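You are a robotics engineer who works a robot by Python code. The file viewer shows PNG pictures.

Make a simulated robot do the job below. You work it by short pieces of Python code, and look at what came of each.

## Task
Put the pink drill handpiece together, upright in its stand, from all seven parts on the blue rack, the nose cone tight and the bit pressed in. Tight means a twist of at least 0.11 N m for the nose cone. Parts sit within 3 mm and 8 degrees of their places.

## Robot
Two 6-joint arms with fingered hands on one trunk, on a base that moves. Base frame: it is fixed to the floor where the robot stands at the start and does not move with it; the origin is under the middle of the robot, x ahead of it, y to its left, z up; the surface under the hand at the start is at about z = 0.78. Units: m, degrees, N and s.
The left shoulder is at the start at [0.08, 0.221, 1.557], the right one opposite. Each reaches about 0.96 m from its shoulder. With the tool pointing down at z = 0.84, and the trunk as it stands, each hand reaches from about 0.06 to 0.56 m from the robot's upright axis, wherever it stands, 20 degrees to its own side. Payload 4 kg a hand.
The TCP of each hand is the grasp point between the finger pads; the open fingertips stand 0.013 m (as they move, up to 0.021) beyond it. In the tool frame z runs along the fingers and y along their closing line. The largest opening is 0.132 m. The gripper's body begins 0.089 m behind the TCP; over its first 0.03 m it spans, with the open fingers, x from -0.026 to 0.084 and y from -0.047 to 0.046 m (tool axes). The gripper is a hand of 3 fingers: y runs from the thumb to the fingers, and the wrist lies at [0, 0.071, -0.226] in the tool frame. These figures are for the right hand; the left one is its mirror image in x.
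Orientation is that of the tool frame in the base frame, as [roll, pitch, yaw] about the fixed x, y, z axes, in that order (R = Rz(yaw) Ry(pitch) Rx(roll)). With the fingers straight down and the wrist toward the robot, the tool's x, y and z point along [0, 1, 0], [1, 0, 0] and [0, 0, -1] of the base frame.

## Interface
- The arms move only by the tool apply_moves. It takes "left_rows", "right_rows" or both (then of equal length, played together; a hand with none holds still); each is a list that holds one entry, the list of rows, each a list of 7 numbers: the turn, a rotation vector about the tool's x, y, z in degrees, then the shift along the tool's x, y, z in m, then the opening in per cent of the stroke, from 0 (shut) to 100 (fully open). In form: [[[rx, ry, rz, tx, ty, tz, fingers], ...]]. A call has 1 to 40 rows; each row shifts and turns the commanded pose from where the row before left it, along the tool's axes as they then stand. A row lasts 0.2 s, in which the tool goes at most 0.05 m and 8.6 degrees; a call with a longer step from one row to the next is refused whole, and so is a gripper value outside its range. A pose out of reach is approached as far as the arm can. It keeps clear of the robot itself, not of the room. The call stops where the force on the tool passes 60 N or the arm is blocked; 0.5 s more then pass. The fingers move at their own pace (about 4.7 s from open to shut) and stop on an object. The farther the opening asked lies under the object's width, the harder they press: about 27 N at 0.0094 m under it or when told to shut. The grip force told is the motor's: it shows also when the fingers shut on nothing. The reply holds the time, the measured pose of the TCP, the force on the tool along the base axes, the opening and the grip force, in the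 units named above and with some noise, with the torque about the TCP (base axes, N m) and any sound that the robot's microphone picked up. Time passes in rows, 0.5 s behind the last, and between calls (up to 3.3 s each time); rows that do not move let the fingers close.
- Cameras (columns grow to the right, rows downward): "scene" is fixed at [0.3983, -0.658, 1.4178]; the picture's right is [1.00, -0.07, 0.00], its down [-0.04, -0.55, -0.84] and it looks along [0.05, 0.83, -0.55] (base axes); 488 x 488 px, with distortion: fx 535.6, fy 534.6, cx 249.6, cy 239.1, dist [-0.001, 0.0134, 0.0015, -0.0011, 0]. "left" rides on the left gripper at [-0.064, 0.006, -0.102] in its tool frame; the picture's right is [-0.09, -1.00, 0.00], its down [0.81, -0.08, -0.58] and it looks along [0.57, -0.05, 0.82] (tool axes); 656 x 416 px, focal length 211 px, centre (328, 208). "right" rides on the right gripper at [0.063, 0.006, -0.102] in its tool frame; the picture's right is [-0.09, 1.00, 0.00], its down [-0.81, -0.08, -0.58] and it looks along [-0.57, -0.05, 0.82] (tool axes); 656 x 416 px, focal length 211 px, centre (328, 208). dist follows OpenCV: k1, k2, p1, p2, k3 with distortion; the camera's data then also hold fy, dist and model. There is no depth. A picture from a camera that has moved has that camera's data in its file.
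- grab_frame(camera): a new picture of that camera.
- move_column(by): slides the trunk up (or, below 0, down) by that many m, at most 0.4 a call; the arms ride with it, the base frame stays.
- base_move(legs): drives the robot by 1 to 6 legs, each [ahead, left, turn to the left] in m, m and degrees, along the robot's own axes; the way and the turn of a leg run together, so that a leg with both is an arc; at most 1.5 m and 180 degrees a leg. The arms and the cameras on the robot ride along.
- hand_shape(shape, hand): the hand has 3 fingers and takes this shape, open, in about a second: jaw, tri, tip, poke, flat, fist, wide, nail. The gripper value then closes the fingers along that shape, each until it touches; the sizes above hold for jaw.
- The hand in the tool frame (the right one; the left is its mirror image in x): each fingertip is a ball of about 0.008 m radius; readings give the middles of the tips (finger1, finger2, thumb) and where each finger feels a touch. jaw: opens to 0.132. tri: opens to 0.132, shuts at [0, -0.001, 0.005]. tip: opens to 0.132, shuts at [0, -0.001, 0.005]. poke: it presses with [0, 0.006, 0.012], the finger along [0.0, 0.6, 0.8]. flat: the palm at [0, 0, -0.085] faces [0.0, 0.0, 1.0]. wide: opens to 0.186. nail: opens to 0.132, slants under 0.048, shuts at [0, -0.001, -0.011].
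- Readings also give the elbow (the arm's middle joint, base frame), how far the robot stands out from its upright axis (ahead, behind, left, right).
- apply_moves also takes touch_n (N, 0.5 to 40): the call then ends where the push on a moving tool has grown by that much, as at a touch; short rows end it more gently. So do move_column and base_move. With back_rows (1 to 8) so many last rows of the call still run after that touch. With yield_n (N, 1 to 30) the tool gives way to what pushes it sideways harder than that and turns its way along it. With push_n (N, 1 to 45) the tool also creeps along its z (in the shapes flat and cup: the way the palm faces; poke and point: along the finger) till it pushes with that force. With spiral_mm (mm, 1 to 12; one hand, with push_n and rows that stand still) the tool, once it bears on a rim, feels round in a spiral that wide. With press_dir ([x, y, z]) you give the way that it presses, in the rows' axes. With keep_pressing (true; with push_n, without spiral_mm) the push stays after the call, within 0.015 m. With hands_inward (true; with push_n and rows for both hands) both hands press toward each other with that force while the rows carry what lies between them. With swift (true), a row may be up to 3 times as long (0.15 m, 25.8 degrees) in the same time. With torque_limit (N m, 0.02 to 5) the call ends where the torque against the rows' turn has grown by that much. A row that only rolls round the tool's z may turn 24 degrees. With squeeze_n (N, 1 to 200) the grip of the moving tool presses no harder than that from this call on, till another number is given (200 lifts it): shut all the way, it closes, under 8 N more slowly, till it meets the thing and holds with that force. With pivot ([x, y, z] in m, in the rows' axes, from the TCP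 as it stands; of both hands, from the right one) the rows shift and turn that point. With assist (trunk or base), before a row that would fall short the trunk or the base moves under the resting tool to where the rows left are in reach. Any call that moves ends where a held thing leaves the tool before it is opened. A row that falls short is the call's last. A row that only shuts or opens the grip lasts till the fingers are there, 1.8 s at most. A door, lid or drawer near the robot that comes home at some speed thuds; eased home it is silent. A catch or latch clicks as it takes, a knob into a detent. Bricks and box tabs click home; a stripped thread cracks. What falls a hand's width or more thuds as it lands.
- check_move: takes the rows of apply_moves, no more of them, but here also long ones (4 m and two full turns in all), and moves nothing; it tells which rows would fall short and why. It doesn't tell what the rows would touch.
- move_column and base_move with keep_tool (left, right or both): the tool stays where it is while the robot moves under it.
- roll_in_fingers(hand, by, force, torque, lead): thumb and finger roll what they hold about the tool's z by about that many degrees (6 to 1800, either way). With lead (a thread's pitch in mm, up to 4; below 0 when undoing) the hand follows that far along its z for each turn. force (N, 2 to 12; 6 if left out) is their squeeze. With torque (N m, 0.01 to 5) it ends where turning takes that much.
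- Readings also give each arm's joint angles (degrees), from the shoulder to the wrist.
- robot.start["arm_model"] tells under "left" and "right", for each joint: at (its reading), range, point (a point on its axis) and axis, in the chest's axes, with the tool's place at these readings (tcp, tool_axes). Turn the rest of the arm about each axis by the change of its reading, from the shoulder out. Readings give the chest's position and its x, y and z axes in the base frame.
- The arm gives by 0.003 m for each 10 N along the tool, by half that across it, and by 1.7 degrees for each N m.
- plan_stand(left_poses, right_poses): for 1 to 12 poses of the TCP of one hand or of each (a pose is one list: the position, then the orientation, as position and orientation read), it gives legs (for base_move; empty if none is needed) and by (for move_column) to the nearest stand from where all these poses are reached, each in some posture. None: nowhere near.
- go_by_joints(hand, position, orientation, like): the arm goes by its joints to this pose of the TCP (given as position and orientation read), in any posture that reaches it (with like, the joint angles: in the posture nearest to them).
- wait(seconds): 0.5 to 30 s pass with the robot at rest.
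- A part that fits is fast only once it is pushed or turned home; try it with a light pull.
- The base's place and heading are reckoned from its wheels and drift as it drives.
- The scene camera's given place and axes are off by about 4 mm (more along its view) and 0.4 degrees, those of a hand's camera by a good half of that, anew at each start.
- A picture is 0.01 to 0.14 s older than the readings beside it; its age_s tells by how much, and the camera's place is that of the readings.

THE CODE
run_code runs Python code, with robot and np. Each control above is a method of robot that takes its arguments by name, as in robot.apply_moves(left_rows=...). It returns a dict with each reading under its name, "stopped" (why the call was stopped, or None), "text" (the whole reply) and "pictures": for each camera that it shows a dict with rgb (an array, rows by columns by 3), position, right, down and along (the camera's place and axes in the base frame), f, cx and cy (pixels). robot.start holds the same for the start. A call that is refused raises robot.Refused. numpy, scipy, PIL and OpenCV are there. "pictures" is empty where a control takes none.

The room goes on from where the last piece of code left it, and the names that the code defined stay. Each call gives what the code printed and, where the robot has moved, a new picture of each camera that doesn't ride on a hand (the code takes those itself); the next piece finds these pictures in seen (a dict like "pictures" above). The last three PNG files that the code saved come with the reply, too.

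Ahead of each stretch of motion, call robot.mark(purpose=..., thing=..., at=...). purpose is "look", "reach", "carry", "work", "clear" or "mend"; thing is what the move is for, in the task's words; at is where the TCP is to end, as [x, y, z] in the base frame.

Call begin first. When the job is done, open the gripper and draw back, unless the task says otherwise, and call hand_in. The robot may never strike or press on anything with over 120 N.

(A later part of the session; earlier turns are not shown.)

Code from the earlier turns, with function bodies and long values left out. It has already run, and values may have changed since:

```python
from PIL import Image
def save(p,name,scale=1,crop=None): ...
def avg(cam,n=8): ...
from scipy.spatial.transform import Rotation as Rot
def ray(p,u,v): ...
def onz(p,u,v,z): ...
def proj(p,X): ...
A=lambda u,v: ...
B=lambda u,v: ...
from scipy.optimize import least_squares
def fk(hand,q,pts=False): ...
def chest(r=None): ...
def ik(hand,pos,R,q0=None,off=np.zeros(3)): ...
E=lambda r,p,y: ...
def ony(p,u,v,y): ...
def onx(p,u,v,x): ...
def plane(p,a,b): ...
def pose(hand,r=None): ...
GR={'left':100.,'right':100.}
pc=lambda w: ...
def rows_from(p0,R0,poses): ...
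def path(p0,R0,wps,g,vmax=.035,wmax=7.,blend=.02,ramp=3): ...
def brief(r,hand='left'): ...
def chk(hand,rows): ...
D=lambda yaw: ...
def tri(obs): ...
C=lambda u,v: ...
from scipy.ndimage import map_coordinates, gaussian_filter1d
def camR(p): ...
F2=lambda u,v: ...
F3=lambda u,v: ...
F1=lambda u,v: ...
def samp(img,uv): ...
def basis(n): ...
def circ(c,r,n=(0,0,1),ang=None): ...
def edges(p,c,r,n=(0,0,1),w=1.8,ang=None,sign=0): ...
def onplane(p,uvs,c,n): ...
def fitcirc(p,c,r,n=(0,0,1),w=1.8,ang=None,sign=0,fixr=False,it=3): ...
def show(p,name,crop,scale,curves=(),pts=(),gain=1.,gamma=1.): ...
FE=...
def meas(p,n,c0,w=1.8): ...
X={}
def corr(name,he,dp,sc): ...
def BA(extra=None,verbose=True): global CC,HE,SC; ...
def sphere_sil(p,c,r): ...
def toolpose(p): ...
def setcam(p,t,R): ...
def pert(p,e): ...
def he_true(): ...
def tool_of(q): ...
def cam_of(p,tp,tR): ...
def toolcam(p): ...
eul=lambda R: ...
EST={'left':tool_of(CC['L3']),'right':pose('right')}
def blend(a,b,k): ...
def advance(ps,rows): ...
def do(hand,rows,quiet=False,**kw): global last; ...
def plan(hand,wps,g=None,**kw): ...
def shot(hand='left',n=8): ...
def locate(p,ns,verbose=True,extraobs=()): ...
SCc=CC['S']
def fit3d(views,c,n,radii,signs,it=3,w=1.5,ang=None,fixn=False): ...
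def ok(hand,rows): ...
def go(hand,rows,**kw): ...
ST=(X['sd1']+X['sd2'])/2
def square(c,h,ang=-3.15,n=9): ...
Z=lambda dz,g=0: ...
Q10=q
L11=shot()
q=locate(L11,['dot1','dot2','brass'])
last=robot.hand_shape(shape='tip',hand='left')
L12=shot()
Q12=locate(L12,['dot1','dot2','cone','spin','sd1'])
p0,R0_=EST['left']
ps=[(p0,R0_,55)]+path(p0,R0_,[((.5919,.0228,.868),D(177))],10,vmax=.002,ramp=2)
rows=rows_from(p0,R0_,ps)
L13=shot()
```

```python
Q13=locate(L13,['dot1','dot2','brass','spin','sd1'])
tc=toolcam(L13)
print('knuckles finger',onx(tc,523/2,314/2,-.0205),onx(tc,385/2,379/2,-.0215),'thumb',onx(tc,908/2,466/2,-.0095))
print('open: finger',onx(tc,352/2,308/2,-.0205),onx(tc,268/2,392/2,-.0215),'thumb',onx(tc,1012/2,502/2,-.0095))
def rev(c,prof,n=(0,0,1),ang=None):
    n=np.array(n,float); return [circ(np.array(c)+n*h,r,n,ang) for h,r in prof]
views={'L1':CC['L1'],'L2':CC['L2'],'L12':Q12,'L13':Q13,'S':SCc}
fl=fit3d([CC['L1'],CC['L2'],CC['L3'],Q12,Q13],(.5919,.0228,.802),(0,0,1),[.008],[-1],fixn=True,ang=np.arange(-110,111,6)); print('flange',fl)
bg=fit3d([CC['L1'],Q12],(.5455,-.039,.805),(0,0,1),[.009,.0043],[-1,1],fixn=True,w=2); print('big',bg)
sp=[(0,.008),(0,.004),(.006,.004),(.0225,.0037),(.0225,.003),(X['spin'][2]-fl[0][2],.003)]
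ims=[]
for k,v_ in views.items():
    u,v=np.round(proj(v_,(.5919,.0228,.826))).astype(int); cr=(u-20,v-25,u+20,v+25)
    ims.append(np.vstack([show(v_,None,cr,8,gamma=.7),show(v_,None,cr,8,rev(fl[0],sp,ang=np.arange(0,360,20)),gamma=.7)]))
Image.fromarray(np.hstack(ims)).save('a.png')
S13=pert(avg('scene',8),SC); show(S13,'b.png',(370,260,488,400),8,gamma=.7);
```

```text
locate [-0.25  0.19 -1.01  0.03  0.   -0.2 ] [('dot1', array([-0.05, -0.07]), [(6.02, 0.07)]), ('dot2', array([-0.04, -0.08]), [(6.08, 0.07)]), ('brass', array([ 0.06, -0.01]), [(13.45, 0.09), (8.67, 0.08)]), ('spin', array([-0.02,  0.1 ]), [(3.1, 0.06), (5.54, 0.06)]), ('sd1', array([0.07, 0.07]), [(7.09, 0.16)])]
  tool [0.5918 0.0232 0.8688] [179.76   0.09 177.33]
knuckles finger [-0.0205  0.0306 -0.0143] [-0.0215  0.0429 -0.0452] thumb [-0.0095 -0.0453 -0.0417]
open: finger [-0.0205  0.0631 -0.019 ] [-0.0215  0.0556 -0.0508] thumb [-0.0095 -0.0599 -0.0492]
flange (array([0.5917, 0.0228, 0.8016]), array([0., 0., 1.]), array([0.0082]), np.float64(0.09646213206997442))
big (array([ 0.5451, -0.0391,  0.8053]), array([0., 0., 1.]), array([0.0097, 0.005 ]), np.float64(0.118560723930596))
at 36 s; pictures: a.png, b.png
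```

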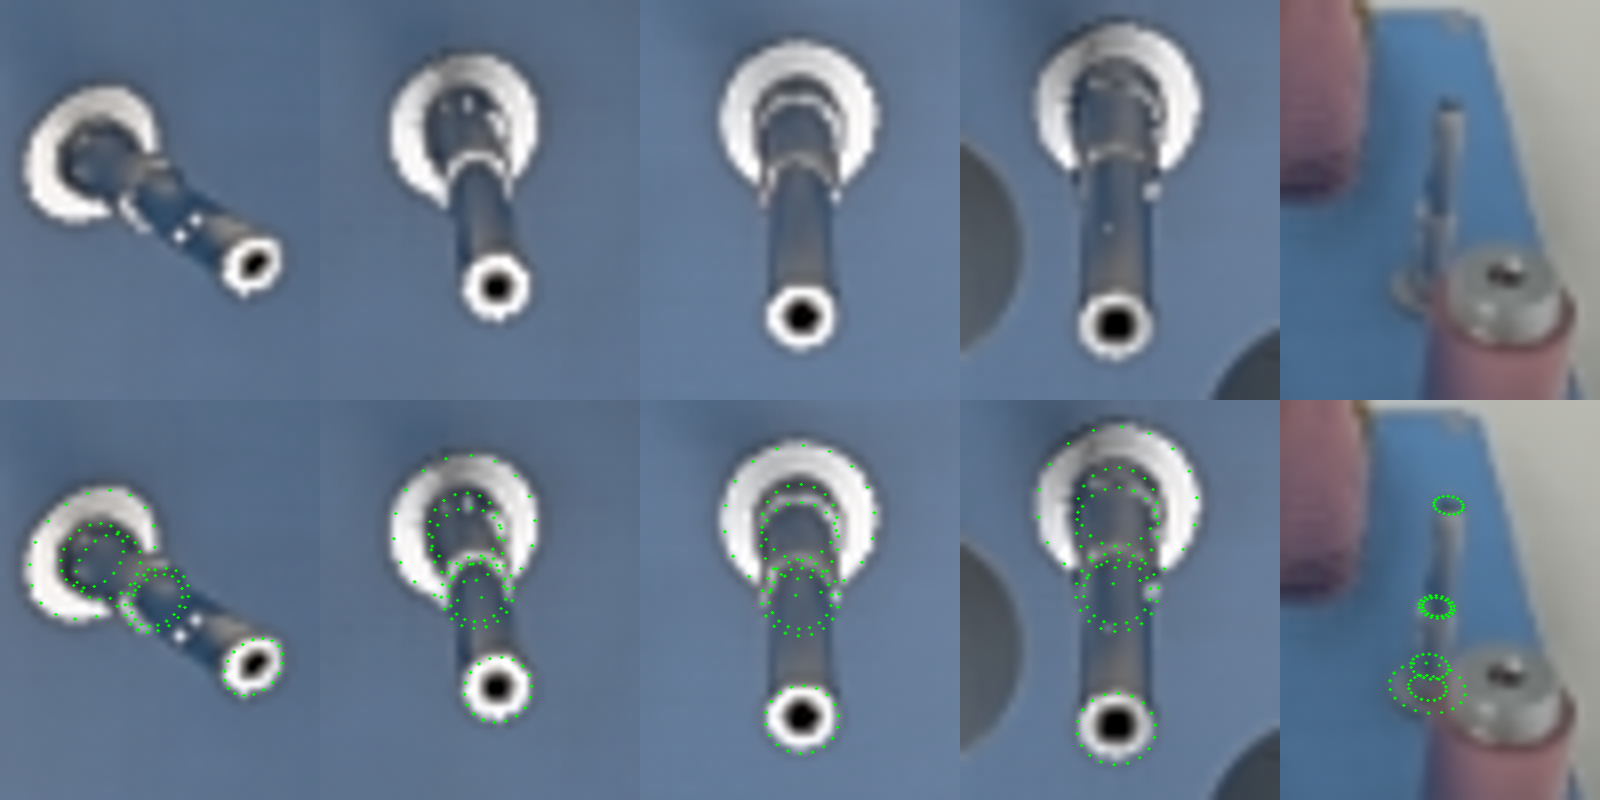

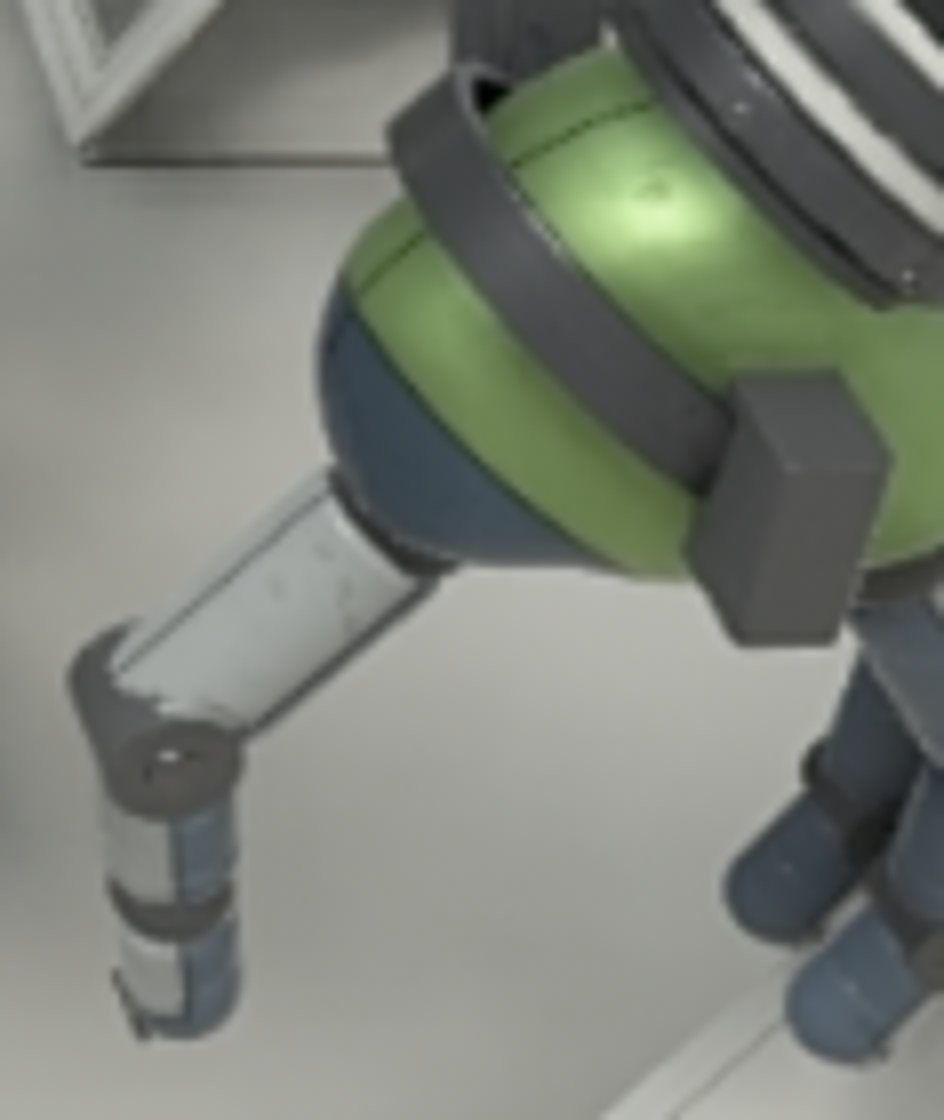

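```python
def chain(yf):
    out=[]
    for x,s in((-.012,1),(.012,1),(0,-1)):
        k=np.array([[x,s*yf,.005],[x,s*(.0306+(yf-.015)*.58),-.0145],[x,s*(.043+(yf-.015)*.23),-.045],[x,s*.025,-.09]])
        out+=[k[i]+(k[i+1]-k[i])*t for i in range(3) for t in np.linspace(0,1,8)]
    return np.array(out)
def revpts(c,prof):
    prof=np.array(prof); hs=np.linspace(prof[0,0],prof[-1,0],25)
    return np.concatenate([circ(np.array([c[0],c[1],h]),np.interp(h,prof[:,0],prof[:,1])) for h in hs])
OBST={'cone':revpts(X['cone'],[(.80,.013),(.825,.0128),(.84,.0105),(.8556,.006)]),'bit':revpts((.538,.051),[(.807,.005),(.825,.005)])}
def clear(p,R,yf=.015,r=.0095):
    P_=p+chain(yf)@R.T
    return {k:round(float(np.linalg.norm(P_[:,None]-o[None],axis=2).min()-r)*1000,1) for k,o in OBST.items()}
SP=np.array([.5918,.0228,.8215])
for sx in(-.006,.006):
    for yaw in(177,170,160,150,140):
        p=SP-D(yaw)@[sx,-.001,0]
        qs=ik('left',(.429,.032,.925),D(yaw),[-20,20,0,60,30,-80,70]); qr=ik('left',p,D(yaw),[-20,20,0,60,30,-80,70])
        print(sx,yaw,clear(p,D(yaw)),np.round(qs[0][[3,5]]),np.round(qr[0][[3,5]]))
```

```text
-0.006 177 {'cone': -9.0, 'bit': 22.8} [103. -90.] [ 46. -71.]
-0.006 170 {'cone': -7.4, 'bit': 25.4} [102. -94.] [ 42. -74.]
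-0.006 160 {'cone': -3.5, 'bit': 28.4} [ 100. -100.] [ 36. -79.]
-0.006 150 {'cone': 0.6, 'bit': 32.0} [  97. -106.] [ 26. -81.]
-0.006 140 {'cone': 4.4, 'bit': 36.0} [  95. -112.] [ 12. -80.]
0.006 177 {'cone': -0.1, 'bit': 34.8} [103. -90.] [ 41. -69.]
0.006 170 {'cone': 3.2, 'bit': 37.4} [102. -94.] [ 36. -72.]
0.006 160 {'cone': 8.1, 'bit': 40.3} [ 100. -100.] [ 27. -75.]
0.006 150 {'cone': 12.4, 'bit': 43.2} [  97. -106.] [ 12. -75.]
0.006 140 {'cone': 16.4, 'bit': 46.2} [  95. -112.] [ 12. -79.]
at 36 s; pictures: none, as the robot has not moved
```

```python
EST['left']=tool_of(Q13)
tgt=SP-D(165)@[.006,-.001,0]
robot.mark(purpose='reach',thing='spindle',at=tgt.tolist())
rows=plan('left',[(tgt+[0,0,.032],D(165)),(tgt+[0,0,.002],D(165))],g=12.5,vmax=.011,wmax=5,blend=.008,ramp=2)
r=go('left',rows)
L14=shot(); Q14=locate(L14,['dot1','dot2','spin']); tp,tR=tool_of(Q14)
print('spindle in tool',tR.T@(SP-tp))
show(Q14,'a.png',(240,110,420,250),7,gamma=.7);
```

```text
t 38.1 stop: None | pos [0.599, 0.0219, 0.8215] ori [179.9, -0.1, 164.6] F [-0.4, -0.5, 0.4] M [-0.02, -0.03, -0.02] open 0.0167 grip 0.1
   meas-pred mm [ 1.1 -0.3 -2. ] tips [[-0.0121, 0.0168, 0.0051], [0.0117, 0.0168, 0.0057], [0.0007, -0.0169, 0.0041]]
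locate [-0.15  0.49  0.15  0.03 -0.    0.08] [('dot1', array([ 0.03, -0.07]), [(6.03, 0.06)]), ('dot2', array([-0.03, -0.03]), [(6.0, 0.06)]), ('spin', array([-0.01,  0.09]), [(3.42, 0.06), (5.37, 0.07)])]
  tool [0.5979 0.0223 0.8227] [179.99  -0.06 164.7 ]
spindle in tool [ 0.006  -0.0011  0.0012]
at 38 s; pictures: scene, a.png
```

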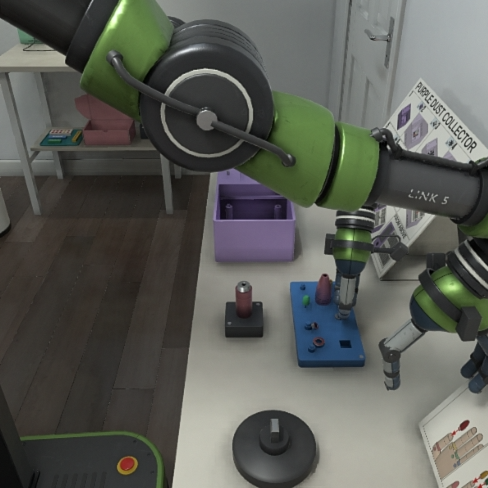

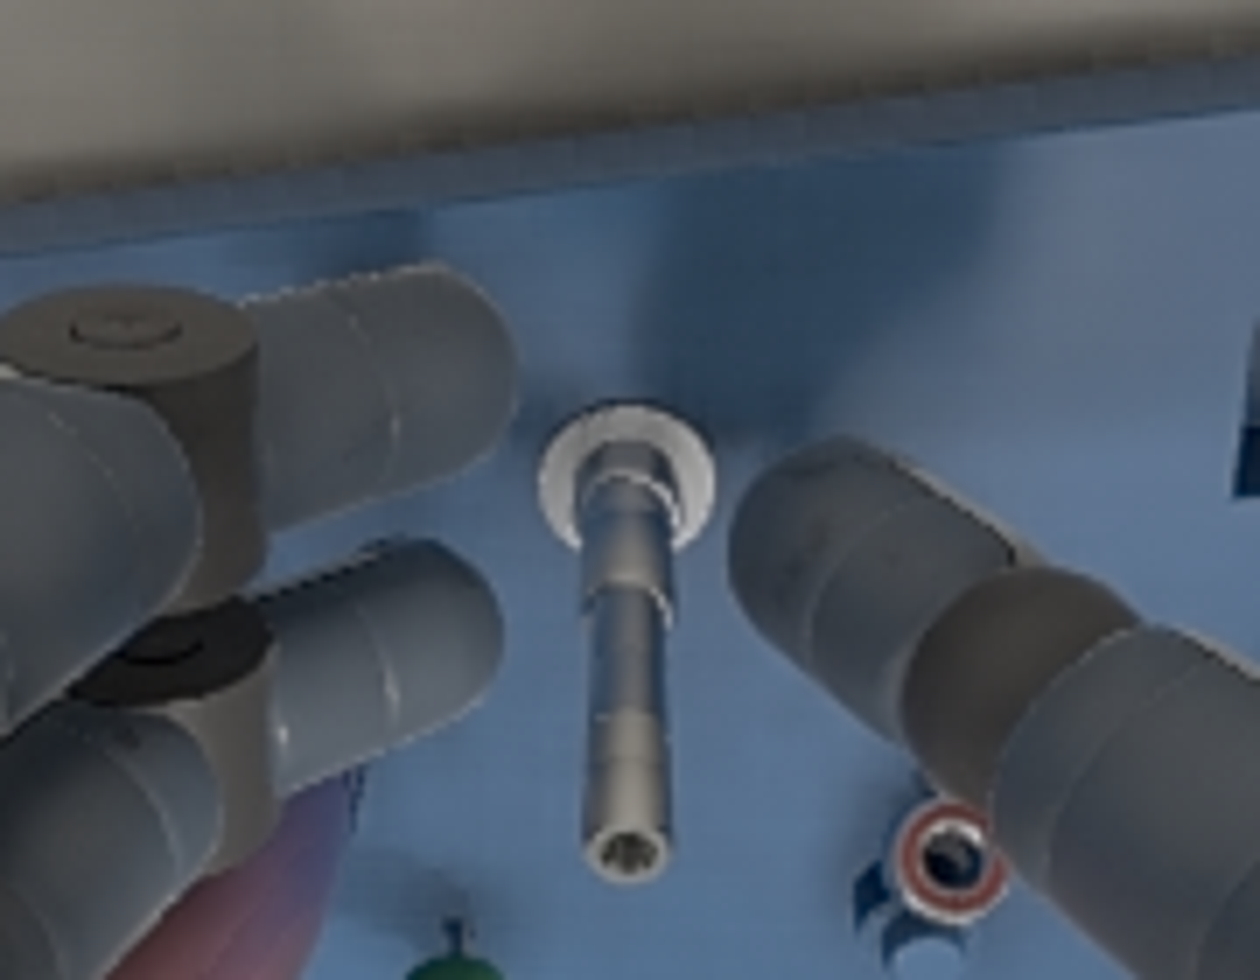

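```python
EST['left']=(tp,tR)
r=go('left',[Z(.001,10),Z(0,0),Z(0,0),Z(0,0)],squeeze_n=10)
L15=shot(); Q15=locate(L15,['dot1','dot2']); tp,tR=tool_of(Q15)
m,i=meas(Q15,'spin',X['spin'],w=3); top=onz(Q15,*m,X['spin'][2]); print(top,i,tR.T@(top-tp))
show(Q15,'a.png',(240,110,420,250),7,gamma=.7);
```

```text
t 39.9 stop: None | pos [0.5995, 0.0223, 0.8202] ori [179.9, -0.1, 164.7] F [-0.4, 1.1, 0.3] M [-0.01, 0.04, 0.0] open 0.0004 grip 9.9
   meas-pred mm [ 1.6 -0.  -1.5] tips [[-0.0118, 0.0026, 0.0028], [0.0127, 0.0099, 0.0047], [-0.0014, -0.0064, 0.0032]]
   > left_mean force: [0.14, 0.2, 0.13]
   > left_touch: [-, [0.0091, 0.0059, 0.0056], [0.0031, -0.0021, 0.0025]]
   > right_mean force: [0.15, -0.01, -0.24]
locate [-0.01  0.22 -0.46 -0.01 -0.01  0.02] [('dot1', array([-0.01, -0.  ]), [(6.0, 0.06)]), ('dot2', array([0.01, 0.01]), [(5.94, 0.06)])]
  tool [0.5987 0.022  0.8216] [179.97  -0.12 164.71]
[0.5924 0.0241 0.8516] [(4.91, 0.17), (6.89, 0.2)] [ 0.0067  0.0004 -0.03  ]
at 40 s; pictures: scene, a.png
```

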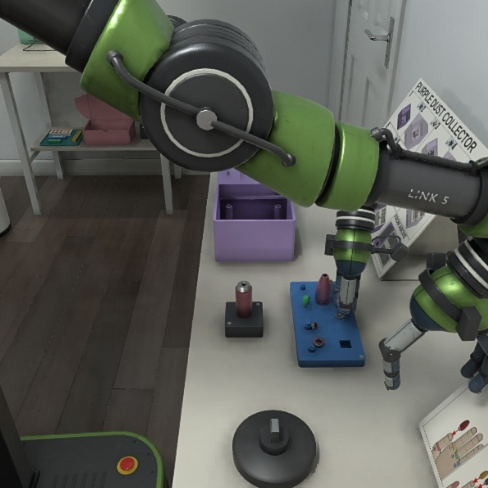

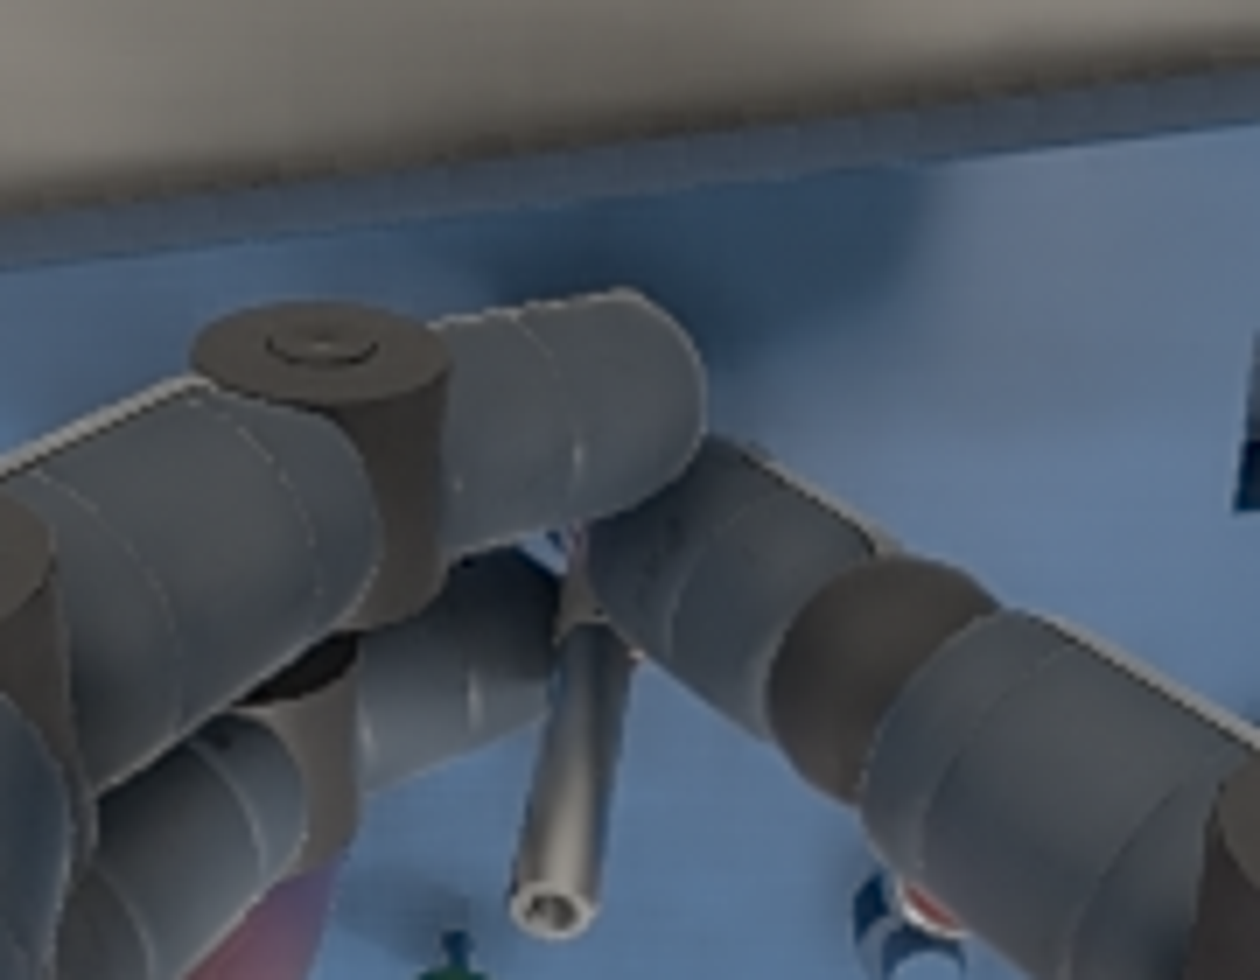

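```python
def onsphere(p,uv,c,r):
    o,d=ray(p,*uv); b=(o-c)@d; t=-b-np.sqrt(b*b-((o-c)@(o-c)-r*r)); return o+d*t
for f0 in(np.array([.5917,.0228,.8016]),np.array([.5917,.0235,.8025])):
    top=onsphere(Q15,(319.0,239.7),f0,.050); ax=(top-f0)/.05; print(top,ax,tR.T@ax,tR.T@(f0+ax*.0155-tp))
S15=pert(avg('scene',8),SC)
sp=[(0,.008),(.006,.0045),(.0215,.0037),(.05,.0028)]
i1=show(Q15,None,(295,170,355,250),10,rev(f0,sp,ax,np.arange(0,360,20)),gamma=.7)
i2=show(S15,None,(320,280,365,340),800/60,rev(f0,sp,ax,np.arange(0,360,20)),gamma=.7)
Image.fromarray(np.hstack([i1,i2])).save('a.png')
```

```text
[0.5898 0.028  0.8513] [-0.0386  0.1044  0.9938] [ 0.0668  0.091  -0.9936] [0.008  0.0003 0.0046]
[0.5907 0.0278 0.8523] [-0.0194  0.0858  0.9961] [ 0.0434  0.0781 -0.996 ] [0.0078 0.0008 0.0036]
at 40 s; pictures: a.png
```

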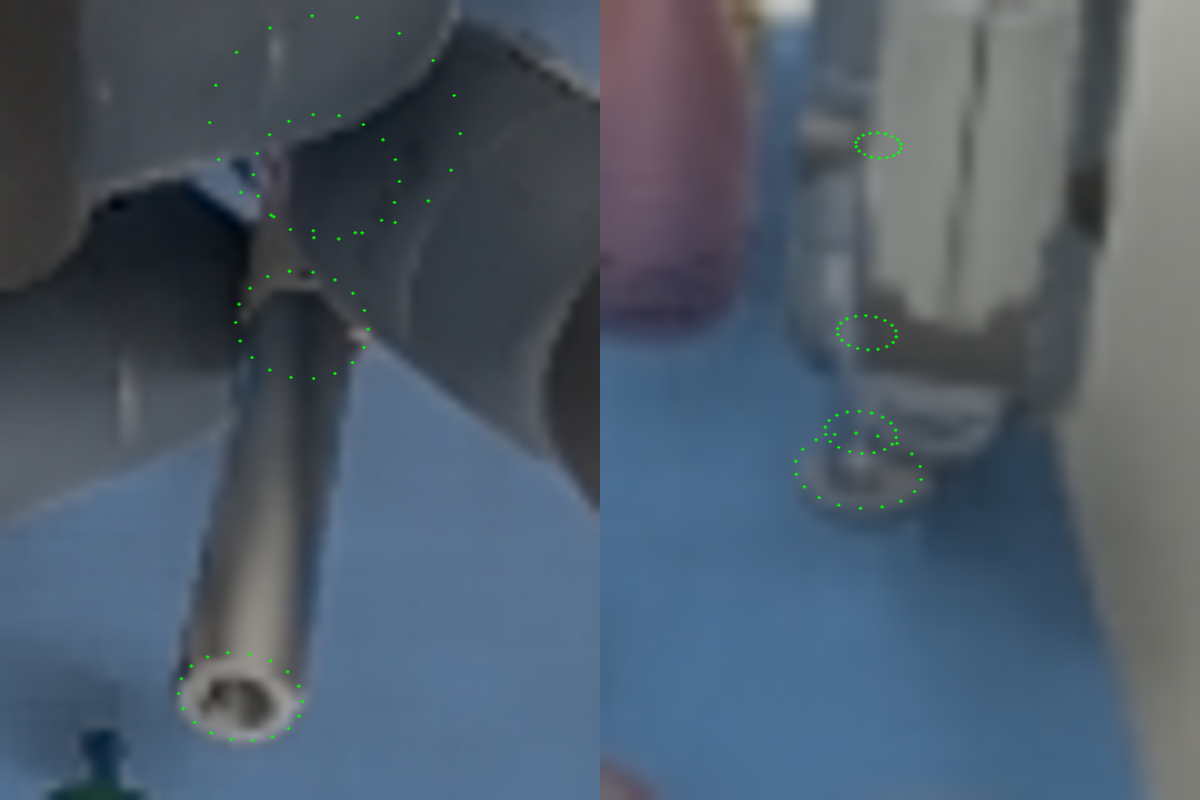

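```python
def align(a,b):
    a=np.array(a,float)/np.linalg.norm(a); b=np.array(b,float)/np.linalg.norm(b); v=np.cross(a,b); s=np.linalg.norm(v)
    return Rot.from_rotvec(v/s*np.arctan2(s,a@b) if s>1e-9 else np.zeros(3))
f0=np.array([.5917,.0228,.8018]); top=onsphere(Q15,(319.0,239.7),f0,.050); ax=(top-f0)/.05
fT=tR.T@(f0-tp); aT=tR.T@ax; print(fT,aT)
EST['left']=(tp,tR)
up=align(ax,(0,0,1)); Ru=up.as_matrix()@tR
lift=[]
for z,k in((.001,.3),(.004,.7),(.010,1),(.020,1),(.034,1)):
    R=Rot.from_rotvec(up.as_rotvec()*k).as_matrix()@tR; lift.append((f0+[0,0,z]-R@fT,R,0))
m,i=meas(Q10,'body',np.array([ST[0],ST[1],.8705]),w=3); X['btop']=onz(Q10,*m,.8705); print(X['btop'],i, tri([(Q10,m),(Q12,(625.5/2,646.5/2))]))
FE['btop']=FE['body']
hov=np.array([ST[0],ST[1],.895])-Ru@fT
rest=path(lift[-1][0],Ru,[(lift[-1][0]+[-.005,0,.04],Ru),(hov+[.05,0,.014],Ru),(hov+[0,0,.008],Ru),(hov,Ru)],0,vmax=.025,blend=.018,ramp=2)
robot.mark(purpose='carry',thing='spindle, into the motor body',at=(hov-[0,0,.022]).tolist())
r=go('left',rows_from(tp,tR,lift+rest))
L16=shot(); Q16=locate(L16,['sd1']); S16=pert(avg('scene',16),SC)
i1=show(Q16,None,(280,90,380,250),6,gamma=.7); i2=show(S16,None,(215,225,275,305),12,gamma=.7)
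Image.fromarray(np.hstack([i1,i2])).save('a.png')
```

```text
[ 0.0069 -0.0011  0.0198] [ 0.0627  0.0911 -0.9939]
[0.4294 0.0318 0.8705] [(6.8, 0.09)] (array([0.4306, 0.0316, 0.8721]), array([0.3, 0.3]))
t 43.8 stop: None | pos [0.4353, 0.0292, 0.9138] ori [174.7, -3.3, 164.9] F [-0.2, 0.1, -0.1] M [-0.02, 0.0, 0.01] open 0.0 grip 9.6
   meas-pred mm [-1.8  0.2 -0.5] tips [[-0.0118, 0.0026, 0.0028], [0.0119, 0.0087, 0.0054], [-0.0004, -0.0065, 0.0022]]
   > left_touch: [-, [0.0098, 0.0046, 0.004], [0.0043, -0.0018, 0.0042]]
locate [-0.23  0.21  0.08 -0.03 -0.03 -0.01] [('sd1', array([-0.01,  0.01]), [(6.27, 0.09)])]
  tool [0.4358 0.0295 0.9144] [174.77  -3.49 164.88]
at 44 s; pictures: scene, a.png
```

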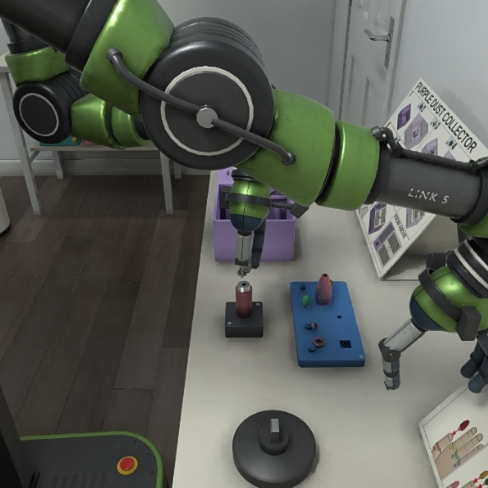

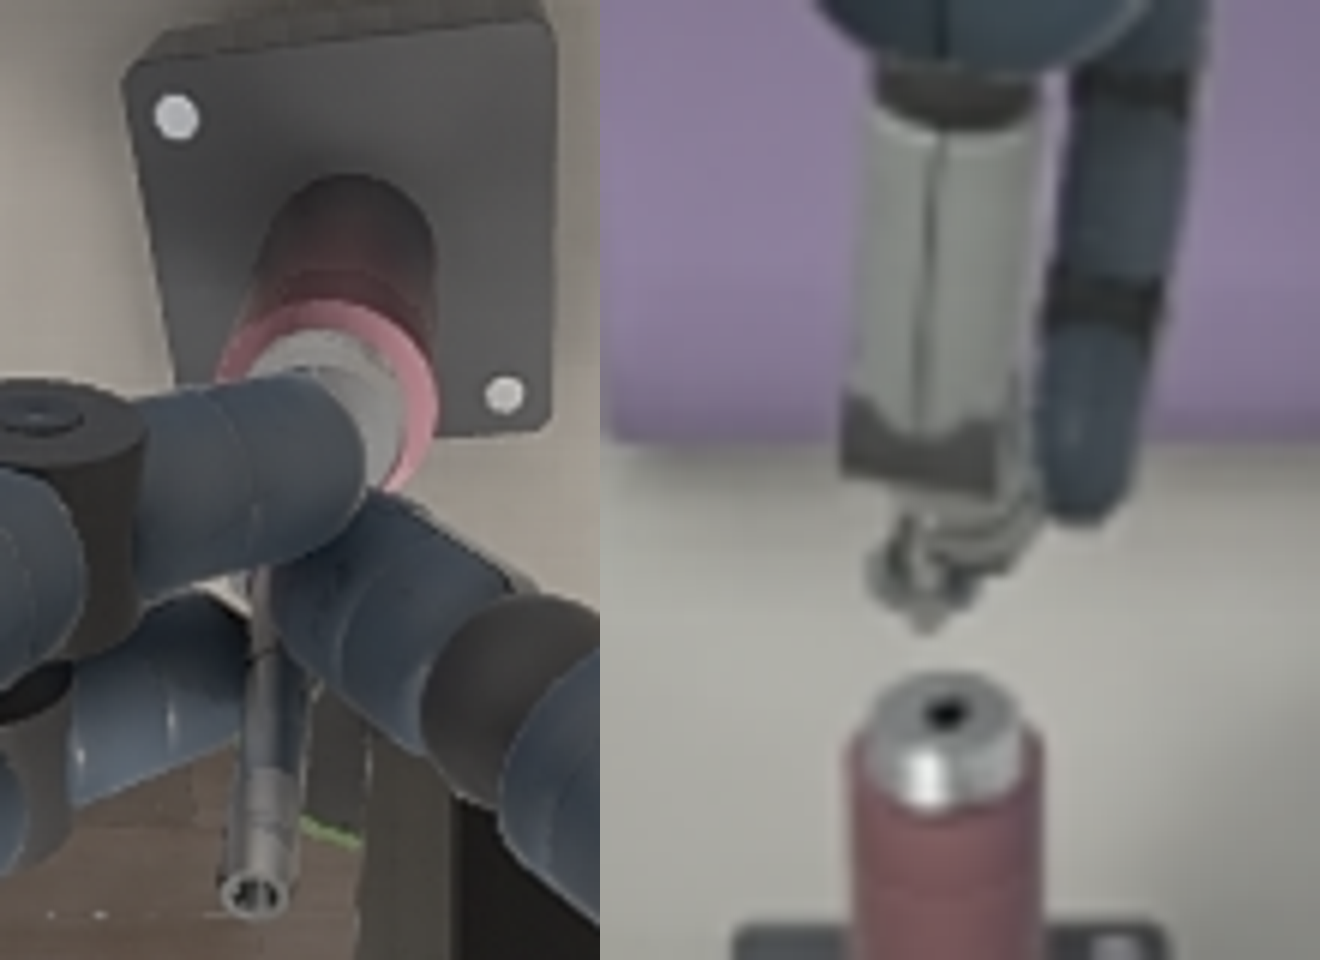

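```python
Q16=locate(L16,['sd1','sd2']); tp,tR=tool_of(Q16)
def sil_edges(p,c,n,hs,r,w=1.5):
    """silhouette edge pixels of a cylinder section"""
    out=[]
    for h in hs:
        P_=c+n*h; d=P_-p['position']; s_=np.cross(n,d); s_/=np.linalg.norm(s_)
        for sg in(1,-1):
            uv=proj(p,P_+sg*r*s_); t=proj(p,P_+sg*r*s_+n*.001)-uv; nn=np.array([t[1],-t[0]]); nn/=np.linalg.norm(nn)
            s=np.arange(-w-1,w+1.01,.1); g=np.linalg.norm(gaussian_filter1d(samp(p['rgb'].astype(float),uv+s[:,None]*nn),5,axis=0,order=1),axis=1); g[np.abs(s)>w]=0
            out.append(uv+s[g.argmax()]*nn)
    return np.array(out)
def raydist(p,uvs,c,n):
    o=[]
    for uv in uvs:
        a,d=ray(p,*uv); k=np.cross(n,d); o.append(abs((c-a)@k)/np.linalg.norm(k))
    return np.array(o)
f1=tp+tR@fT; a1=tR@aT
sp=[(-.012,.003),(0,.008),(.006,.0045),(.0225,.0037),(.05,.0028)]
i1=show(Q16,None,(300,175,350,250),12,gamma=.6); i2=show(S16,None,(230,262,256,292),30,gamma=.9)
Image.fromarray(np.hstack([i1,i2])).save('a.png')
i1=show(Q16,None,(300,130,360,250),7.5,rev(f1,sp,a1,np.arange(0,360,20))+rev(X['btop'],[(0,.0096),(-.009,.0125)]),gamma=.6); i2=show(S16,None,(230,262,256,292),30,rev(f1,sp,a1,np.arange(0,360,10))+rev(X['btop'],[(0,.0096),(0,.0035)]),gamma=.9)
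Image.fromarray(np.hstack([i1,i2])).save('b.png')
show(S16,'c.png',(295,270,365,360),10,gamma=.7);
```

```text
locate [-0.23  0.24  0.01 -0.03 -0.03 -0.01] [('sd1', array([-0.01,  0.  ]), [(6.28, 0.09)]), ('sd2', array([0.01, 0.01]), [(6.13, 0.1)])]
  tool [0.4358 0.0295 0.9144] [174.78  -3.5  164.88]
at 44 s; pictures: a.png, b.png, c.png
```

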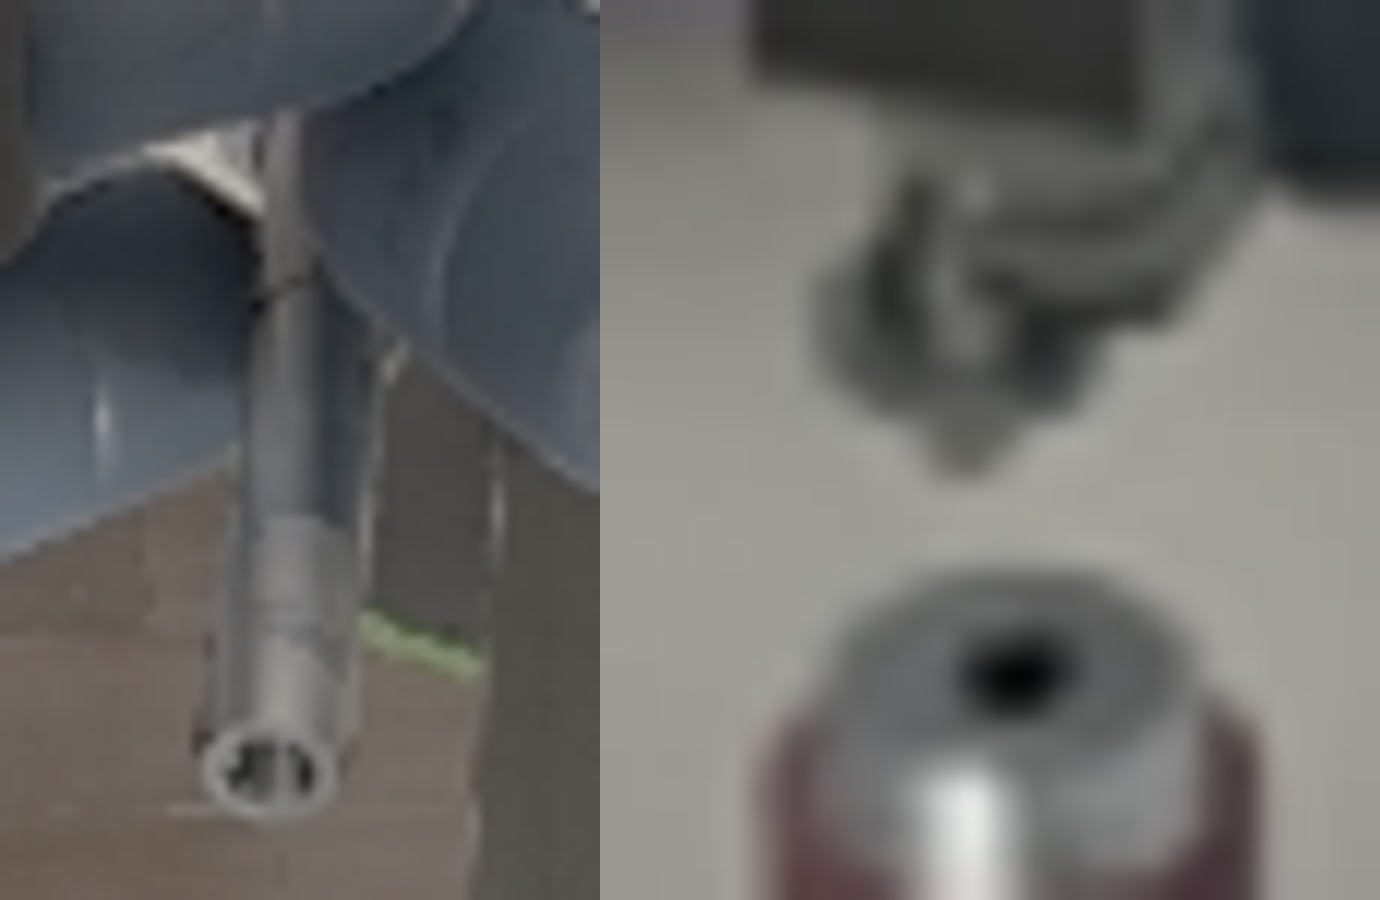

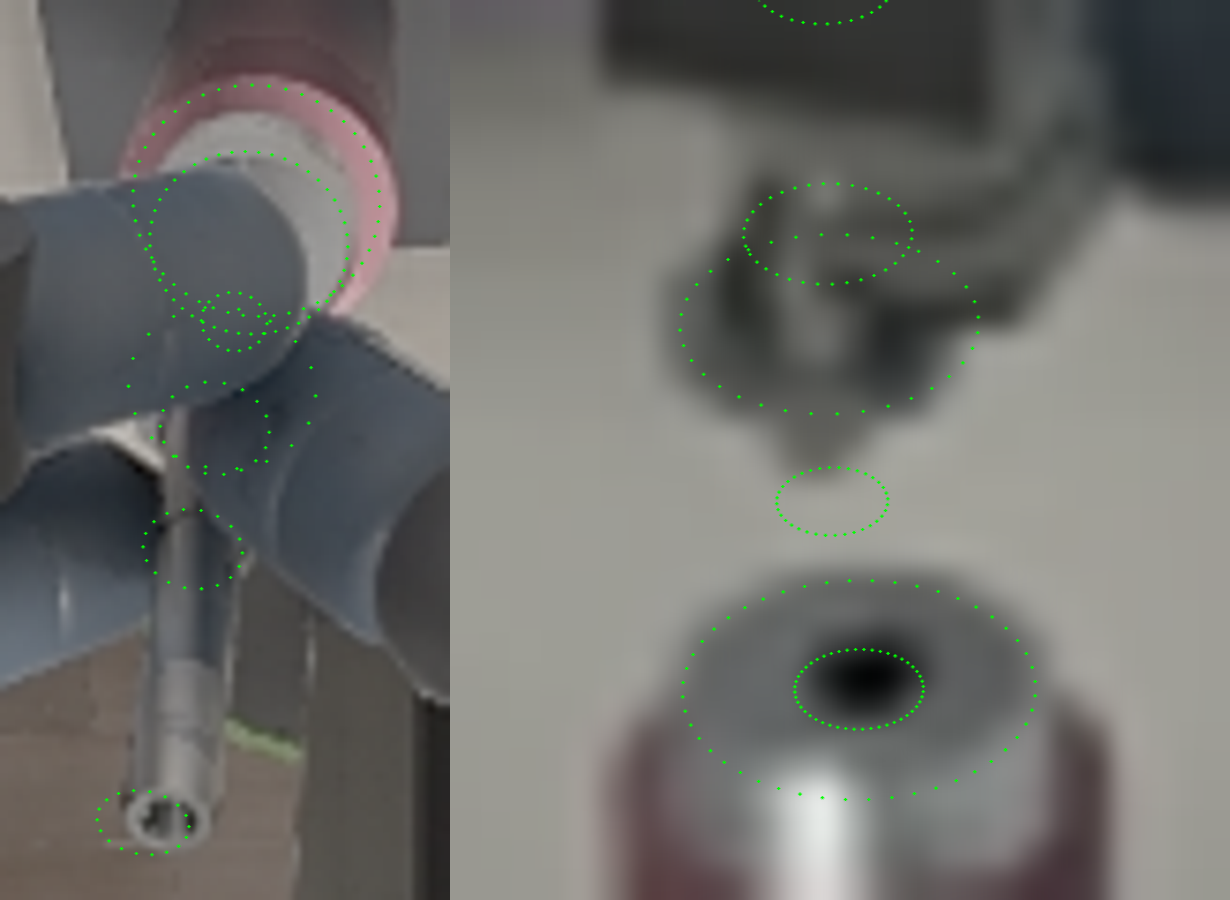

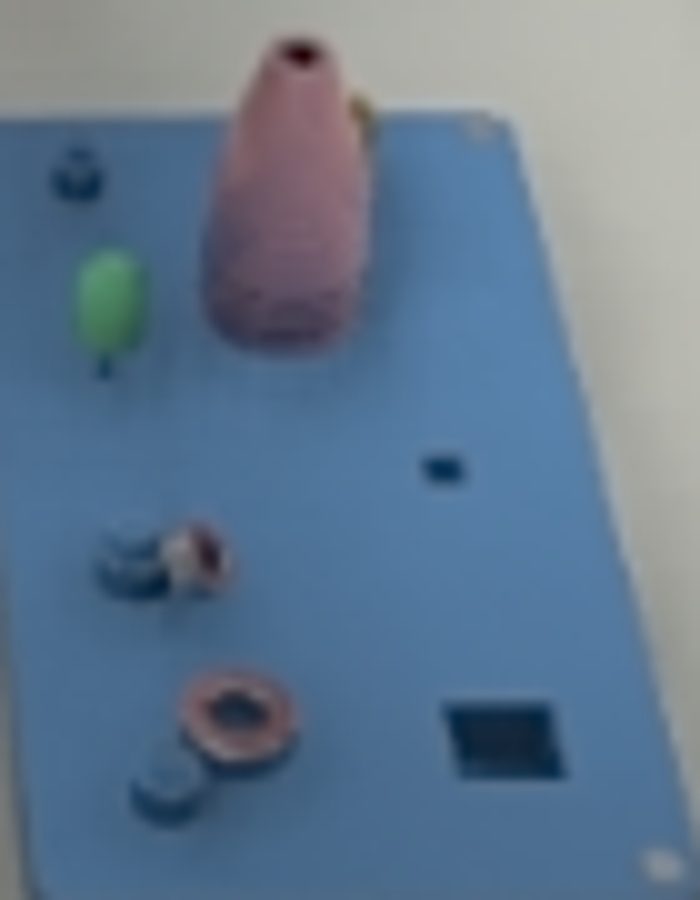

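```python
bt=fit3d([Q10,Q16],X['btop']-[0,0,.009],(0,0,1),[.013],[0],fixn=True,ang=np.arange(-80,60,5),w=2); print('shoulder',bt)
for Qk in(Q10,Q16):
    print(fitcirc(Qk,X['btop']-[0,0,.0085],.013,ang=np.arange(-110,50,5),w=2), fitcirc(Qk,X['btop'],.0096,ang=np.arange(-110,-10,5),w=2,fixr=True))
print('hole by scene',ony(S16,243.85,284.55,.0318))
# step height from the earlier close view
Q=Q14
for h in(.021,.022,.023): print(h,proj(Q,circ(np.array([.5917,.0228,.8016+h]),.0037))[:,1].min(), 110+583/7)
def fitspin(Qh,Sc,top_uv,step_u,step_v,fl_uv,tang_u,f1,a1,hs=.0222):
    def f(x):
        c=f1+x[:3]/1000; n=a1+np.array([x[3],x[4],0]); n/=np.linalg.norm(n)
        r=[(proj(Qh,c+n*.05)-top_uv)/.25,[(proj(Qh,c+n*hs)[0]-step_u)/.35,(proj(Qh,circ(c+n*hs,.0037,n))[:,1].min()-step_v)/.5],(proj(Sc,c)-fl_uv)/np.array([.2,.35]),[(proj(Sc,c-n*.009)[0]-tang_u)/.25],[x[2]/.7]]
        return np.concatenate(r)
    s=least_squares(f,np.zeros(5)); x=s.x; n=a1+np.array([x[3],x[4],0]); print('res',np.round(s.fun,1),'sd',np.sqrt(np.diag(np.linalg.inv(s.jac.T@s.jac))))
    return f1+x[:3]/1000,n/np.linalg.norm(n)
f2,a2=fitspin(Q16,S16,np.array([322.5,239.3]),327.3,198.3,np.array([242.0,272.8]),242.1,f1,a1); print(f1,a1,f2,a2)
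```

```text
shoulder (array([0.4292, 0.0318, 0.8631]), array([-0., -0.,  1.]), array([0.0142]), np.float64(0.13447845356244809))
(array([0.4284, 0.032 , 0.862 ]), np.float64(0.01419479952908396), np.float64(0.056896995103750764)) (array([0.4285, 0.0312, 0.8705]), np.float64(0.009599950753756994), np.float64(0.2118681246655782))
(array([0.4289, 0.0319, 0.862 ]), np.float64(0.01418253002534674), np.float64(0.07414620572866633)) (array([0.4286, 0.0306, 0.8705]), np.float64(0.009599910992421934), np.float64(0.3918400701736349))
hole by scene [0.4298 0.0318 0.8713]
0.021 191.85515912435585 193.28571428571428
0.022 192.8018854221015 193.28571428571428
0.023 193.76210350237554 193.28571428571428
res [ 0.   0.2 -0.  -0.5  0.2  0.1 -0.5  0.1] sd [0.2271 0.3686 0.5116 0.0108 0.0077]
[0.4281 0.0323 0.8951] [-0.0016  0.0007  1.    ] [0.4272 0.0321 0.8952] [ 0.021  -0.0293  0.9993]
at 44 s; pictures: none, as the robot has not moved
```

```python
AX=np.array([.4295,.0318,0.]); X['btop']=np.array([.4296,.0318,.871])
EST['left']=(tp,tR); fT=tR.T@(f2-tp); aT=tR.T@a2
Ru=align(a2,(0,0,1)).as_matrix()@tR
rows=plan('left',[(AX+[0,0,.8845]-Ru@fT,Ru)],vmax=.004,ramp=1)
r=go('left',rows)
L17=shot(); Q17=locate(L17,['sd1','sd2']); S17=pert(avg('scene',16),SC); tp,tR=tool_of(Q17)
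f1=tp+tR@fT; a1=tR@aT; print(f1,a1)
sp=[(-.009,.0025),(0,.008),(.0225,.0037),(.05,.0028)]
i1=show(Q17,None,(300,130,360,250),7.5,rev(f1,sp,a1,np.arange(0,360,20))+rev(X['btop'],[(0,.0096),(-.008,.0142)]),gamma=.6); i2=show(S17,None,(230,266,256,296),30,rev(f1,sp,a1,np.arange(0,360,20))+rev(X['btop'],[(0,.0096),(0,.0035)]),gamma=.9)
Image.fromarray(np.hstack([i1,i2])).save('b.png')
```

```text
t 44.9 stop: None | pos [0.4392, 0.0284, 0.9028] ori [175.9, -1.6, 164.7] F [0.5, -0.5, 0.0] M [0.0, 0.0, -0.02] open 0.0 grip 9.7
   meas-pred mm [ 1.5 -1.4 -1.2] tips [[-0.0118, 0.0026, 0.0028], [0.0119, 0.0087, 0.0054], [-0.0004, -0.0065, 0.0022]]
   > left_touch: [-, [0.0102, 0.0042, 0.004], [0.0041, -0.0024, 0.0048]]
locate [ 0.01  0.2  -0.11 -0.03 -0.01  0.04] [('sd1', array([ 0.01, -0.04]), [(6.25, 0.08)]), ('sd2', array([-0.01,  0.05]), [(6.05, 0.1)])]
  tool [0.4378 0.0296 0.9041] [176.05  -1.82 164.75]
[0.4296 0.0317 0.8846] [-0.0015 -0.0003  1.    ]
at 45 s; pictures: scene, b.png
```

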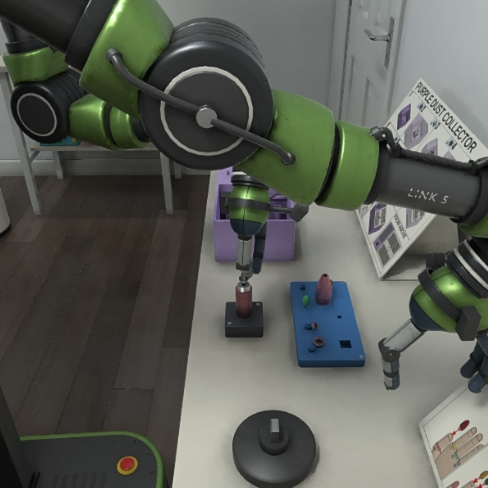

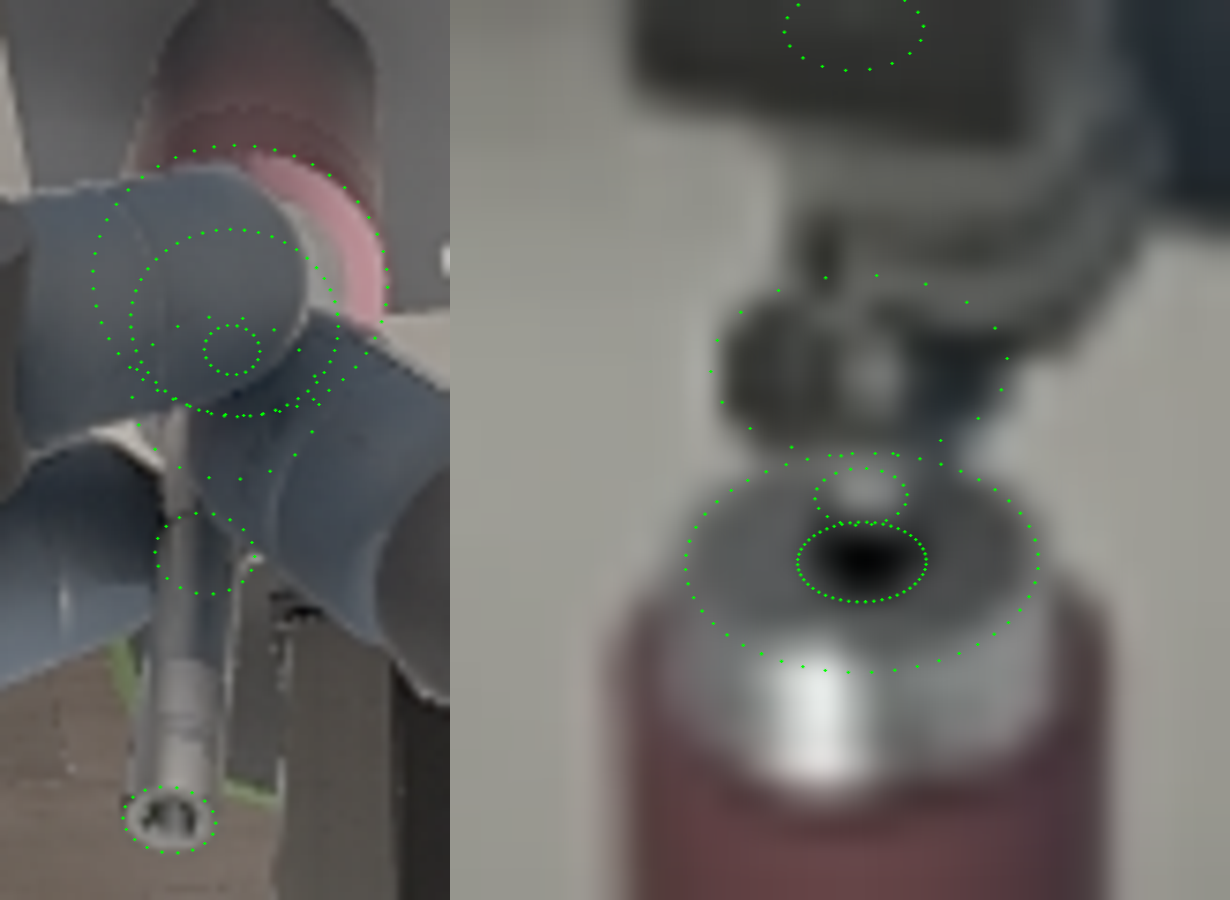

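```python
EST['left']=(tp,tR)
def wrow(v,g=0,hand='left'):
    return [0,0,0,*map(float,EST[hand][1].T@np.array(v,float)),g]
r=go('left',[wrow((0,0,-.002))]*7+[wrow((0,0,-.001))],touch_n=3)
L18=shot(); Q18=locate(L18,['sd1']); S18=pert(avg('scene',16),SC); tp,tR=tool_of(Q18)
f1=tp+tR@fT; a1=tR@aT; print(f1,a1)
i1=show(Q18,None,(300,130,360,250),7.5,rev(f1,sp,a1,np.arange(0,360,20))+rev(X['btop'],[(0,.0096),(-.008,.0142)]),gamma=.6); i2=show(S18,None,(230,266,256,296),30,rev(f1,sp,a1,np.arange(0,360,20))+rev(X['btop'],[(0,.0096)]),gamma=.9)
Image.fromarray(np.hstack([i1,i2])).save('b.png')
```

```text
t 47.1 stop: stopped in row 8 (left hand): the force on the tool changed by as much as was asked; the commanded pose now lies on the row's line, as far along as the tool got | pos [0.4387, 0.0295, 0.8919] ori [175.9, -1.6, 164.7] F [0.2, -0.3, 0.4] M [-0.01, -0.01, 0.03] open 0.0 grip 10.2
   meas-pred mm [ 0.9 -0.1  2.8] tips [[-0.0118, 0.0026, 0.0028], [0.0123, 0.0085, 0.0041], [-0.0001, -0.0055, 0.0026]]
   > left_touch: [-, [0.0103, 0.0031, 0.004], [0.0037, -0.0018, 0.0034]]
   > stopped in row 8 (left hand): the force on the tool changed by as much as was asked; the commanded pose now lies on the row's line, as far along as the tool got
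locate [ 0.04 -0.1  -0.04  0.01  0.    0.  ] [('sd1', array([ 0., -0.]), [(6.08, 0.08)])]
  tool [0.4379 0.0295 0.8917] [175.93  -1.62 164.75]
[0.4298 0.0316 0.8722] [-0.0053 -0.0014  1.    ]
at 47 s; pictures: scene, b.png
```

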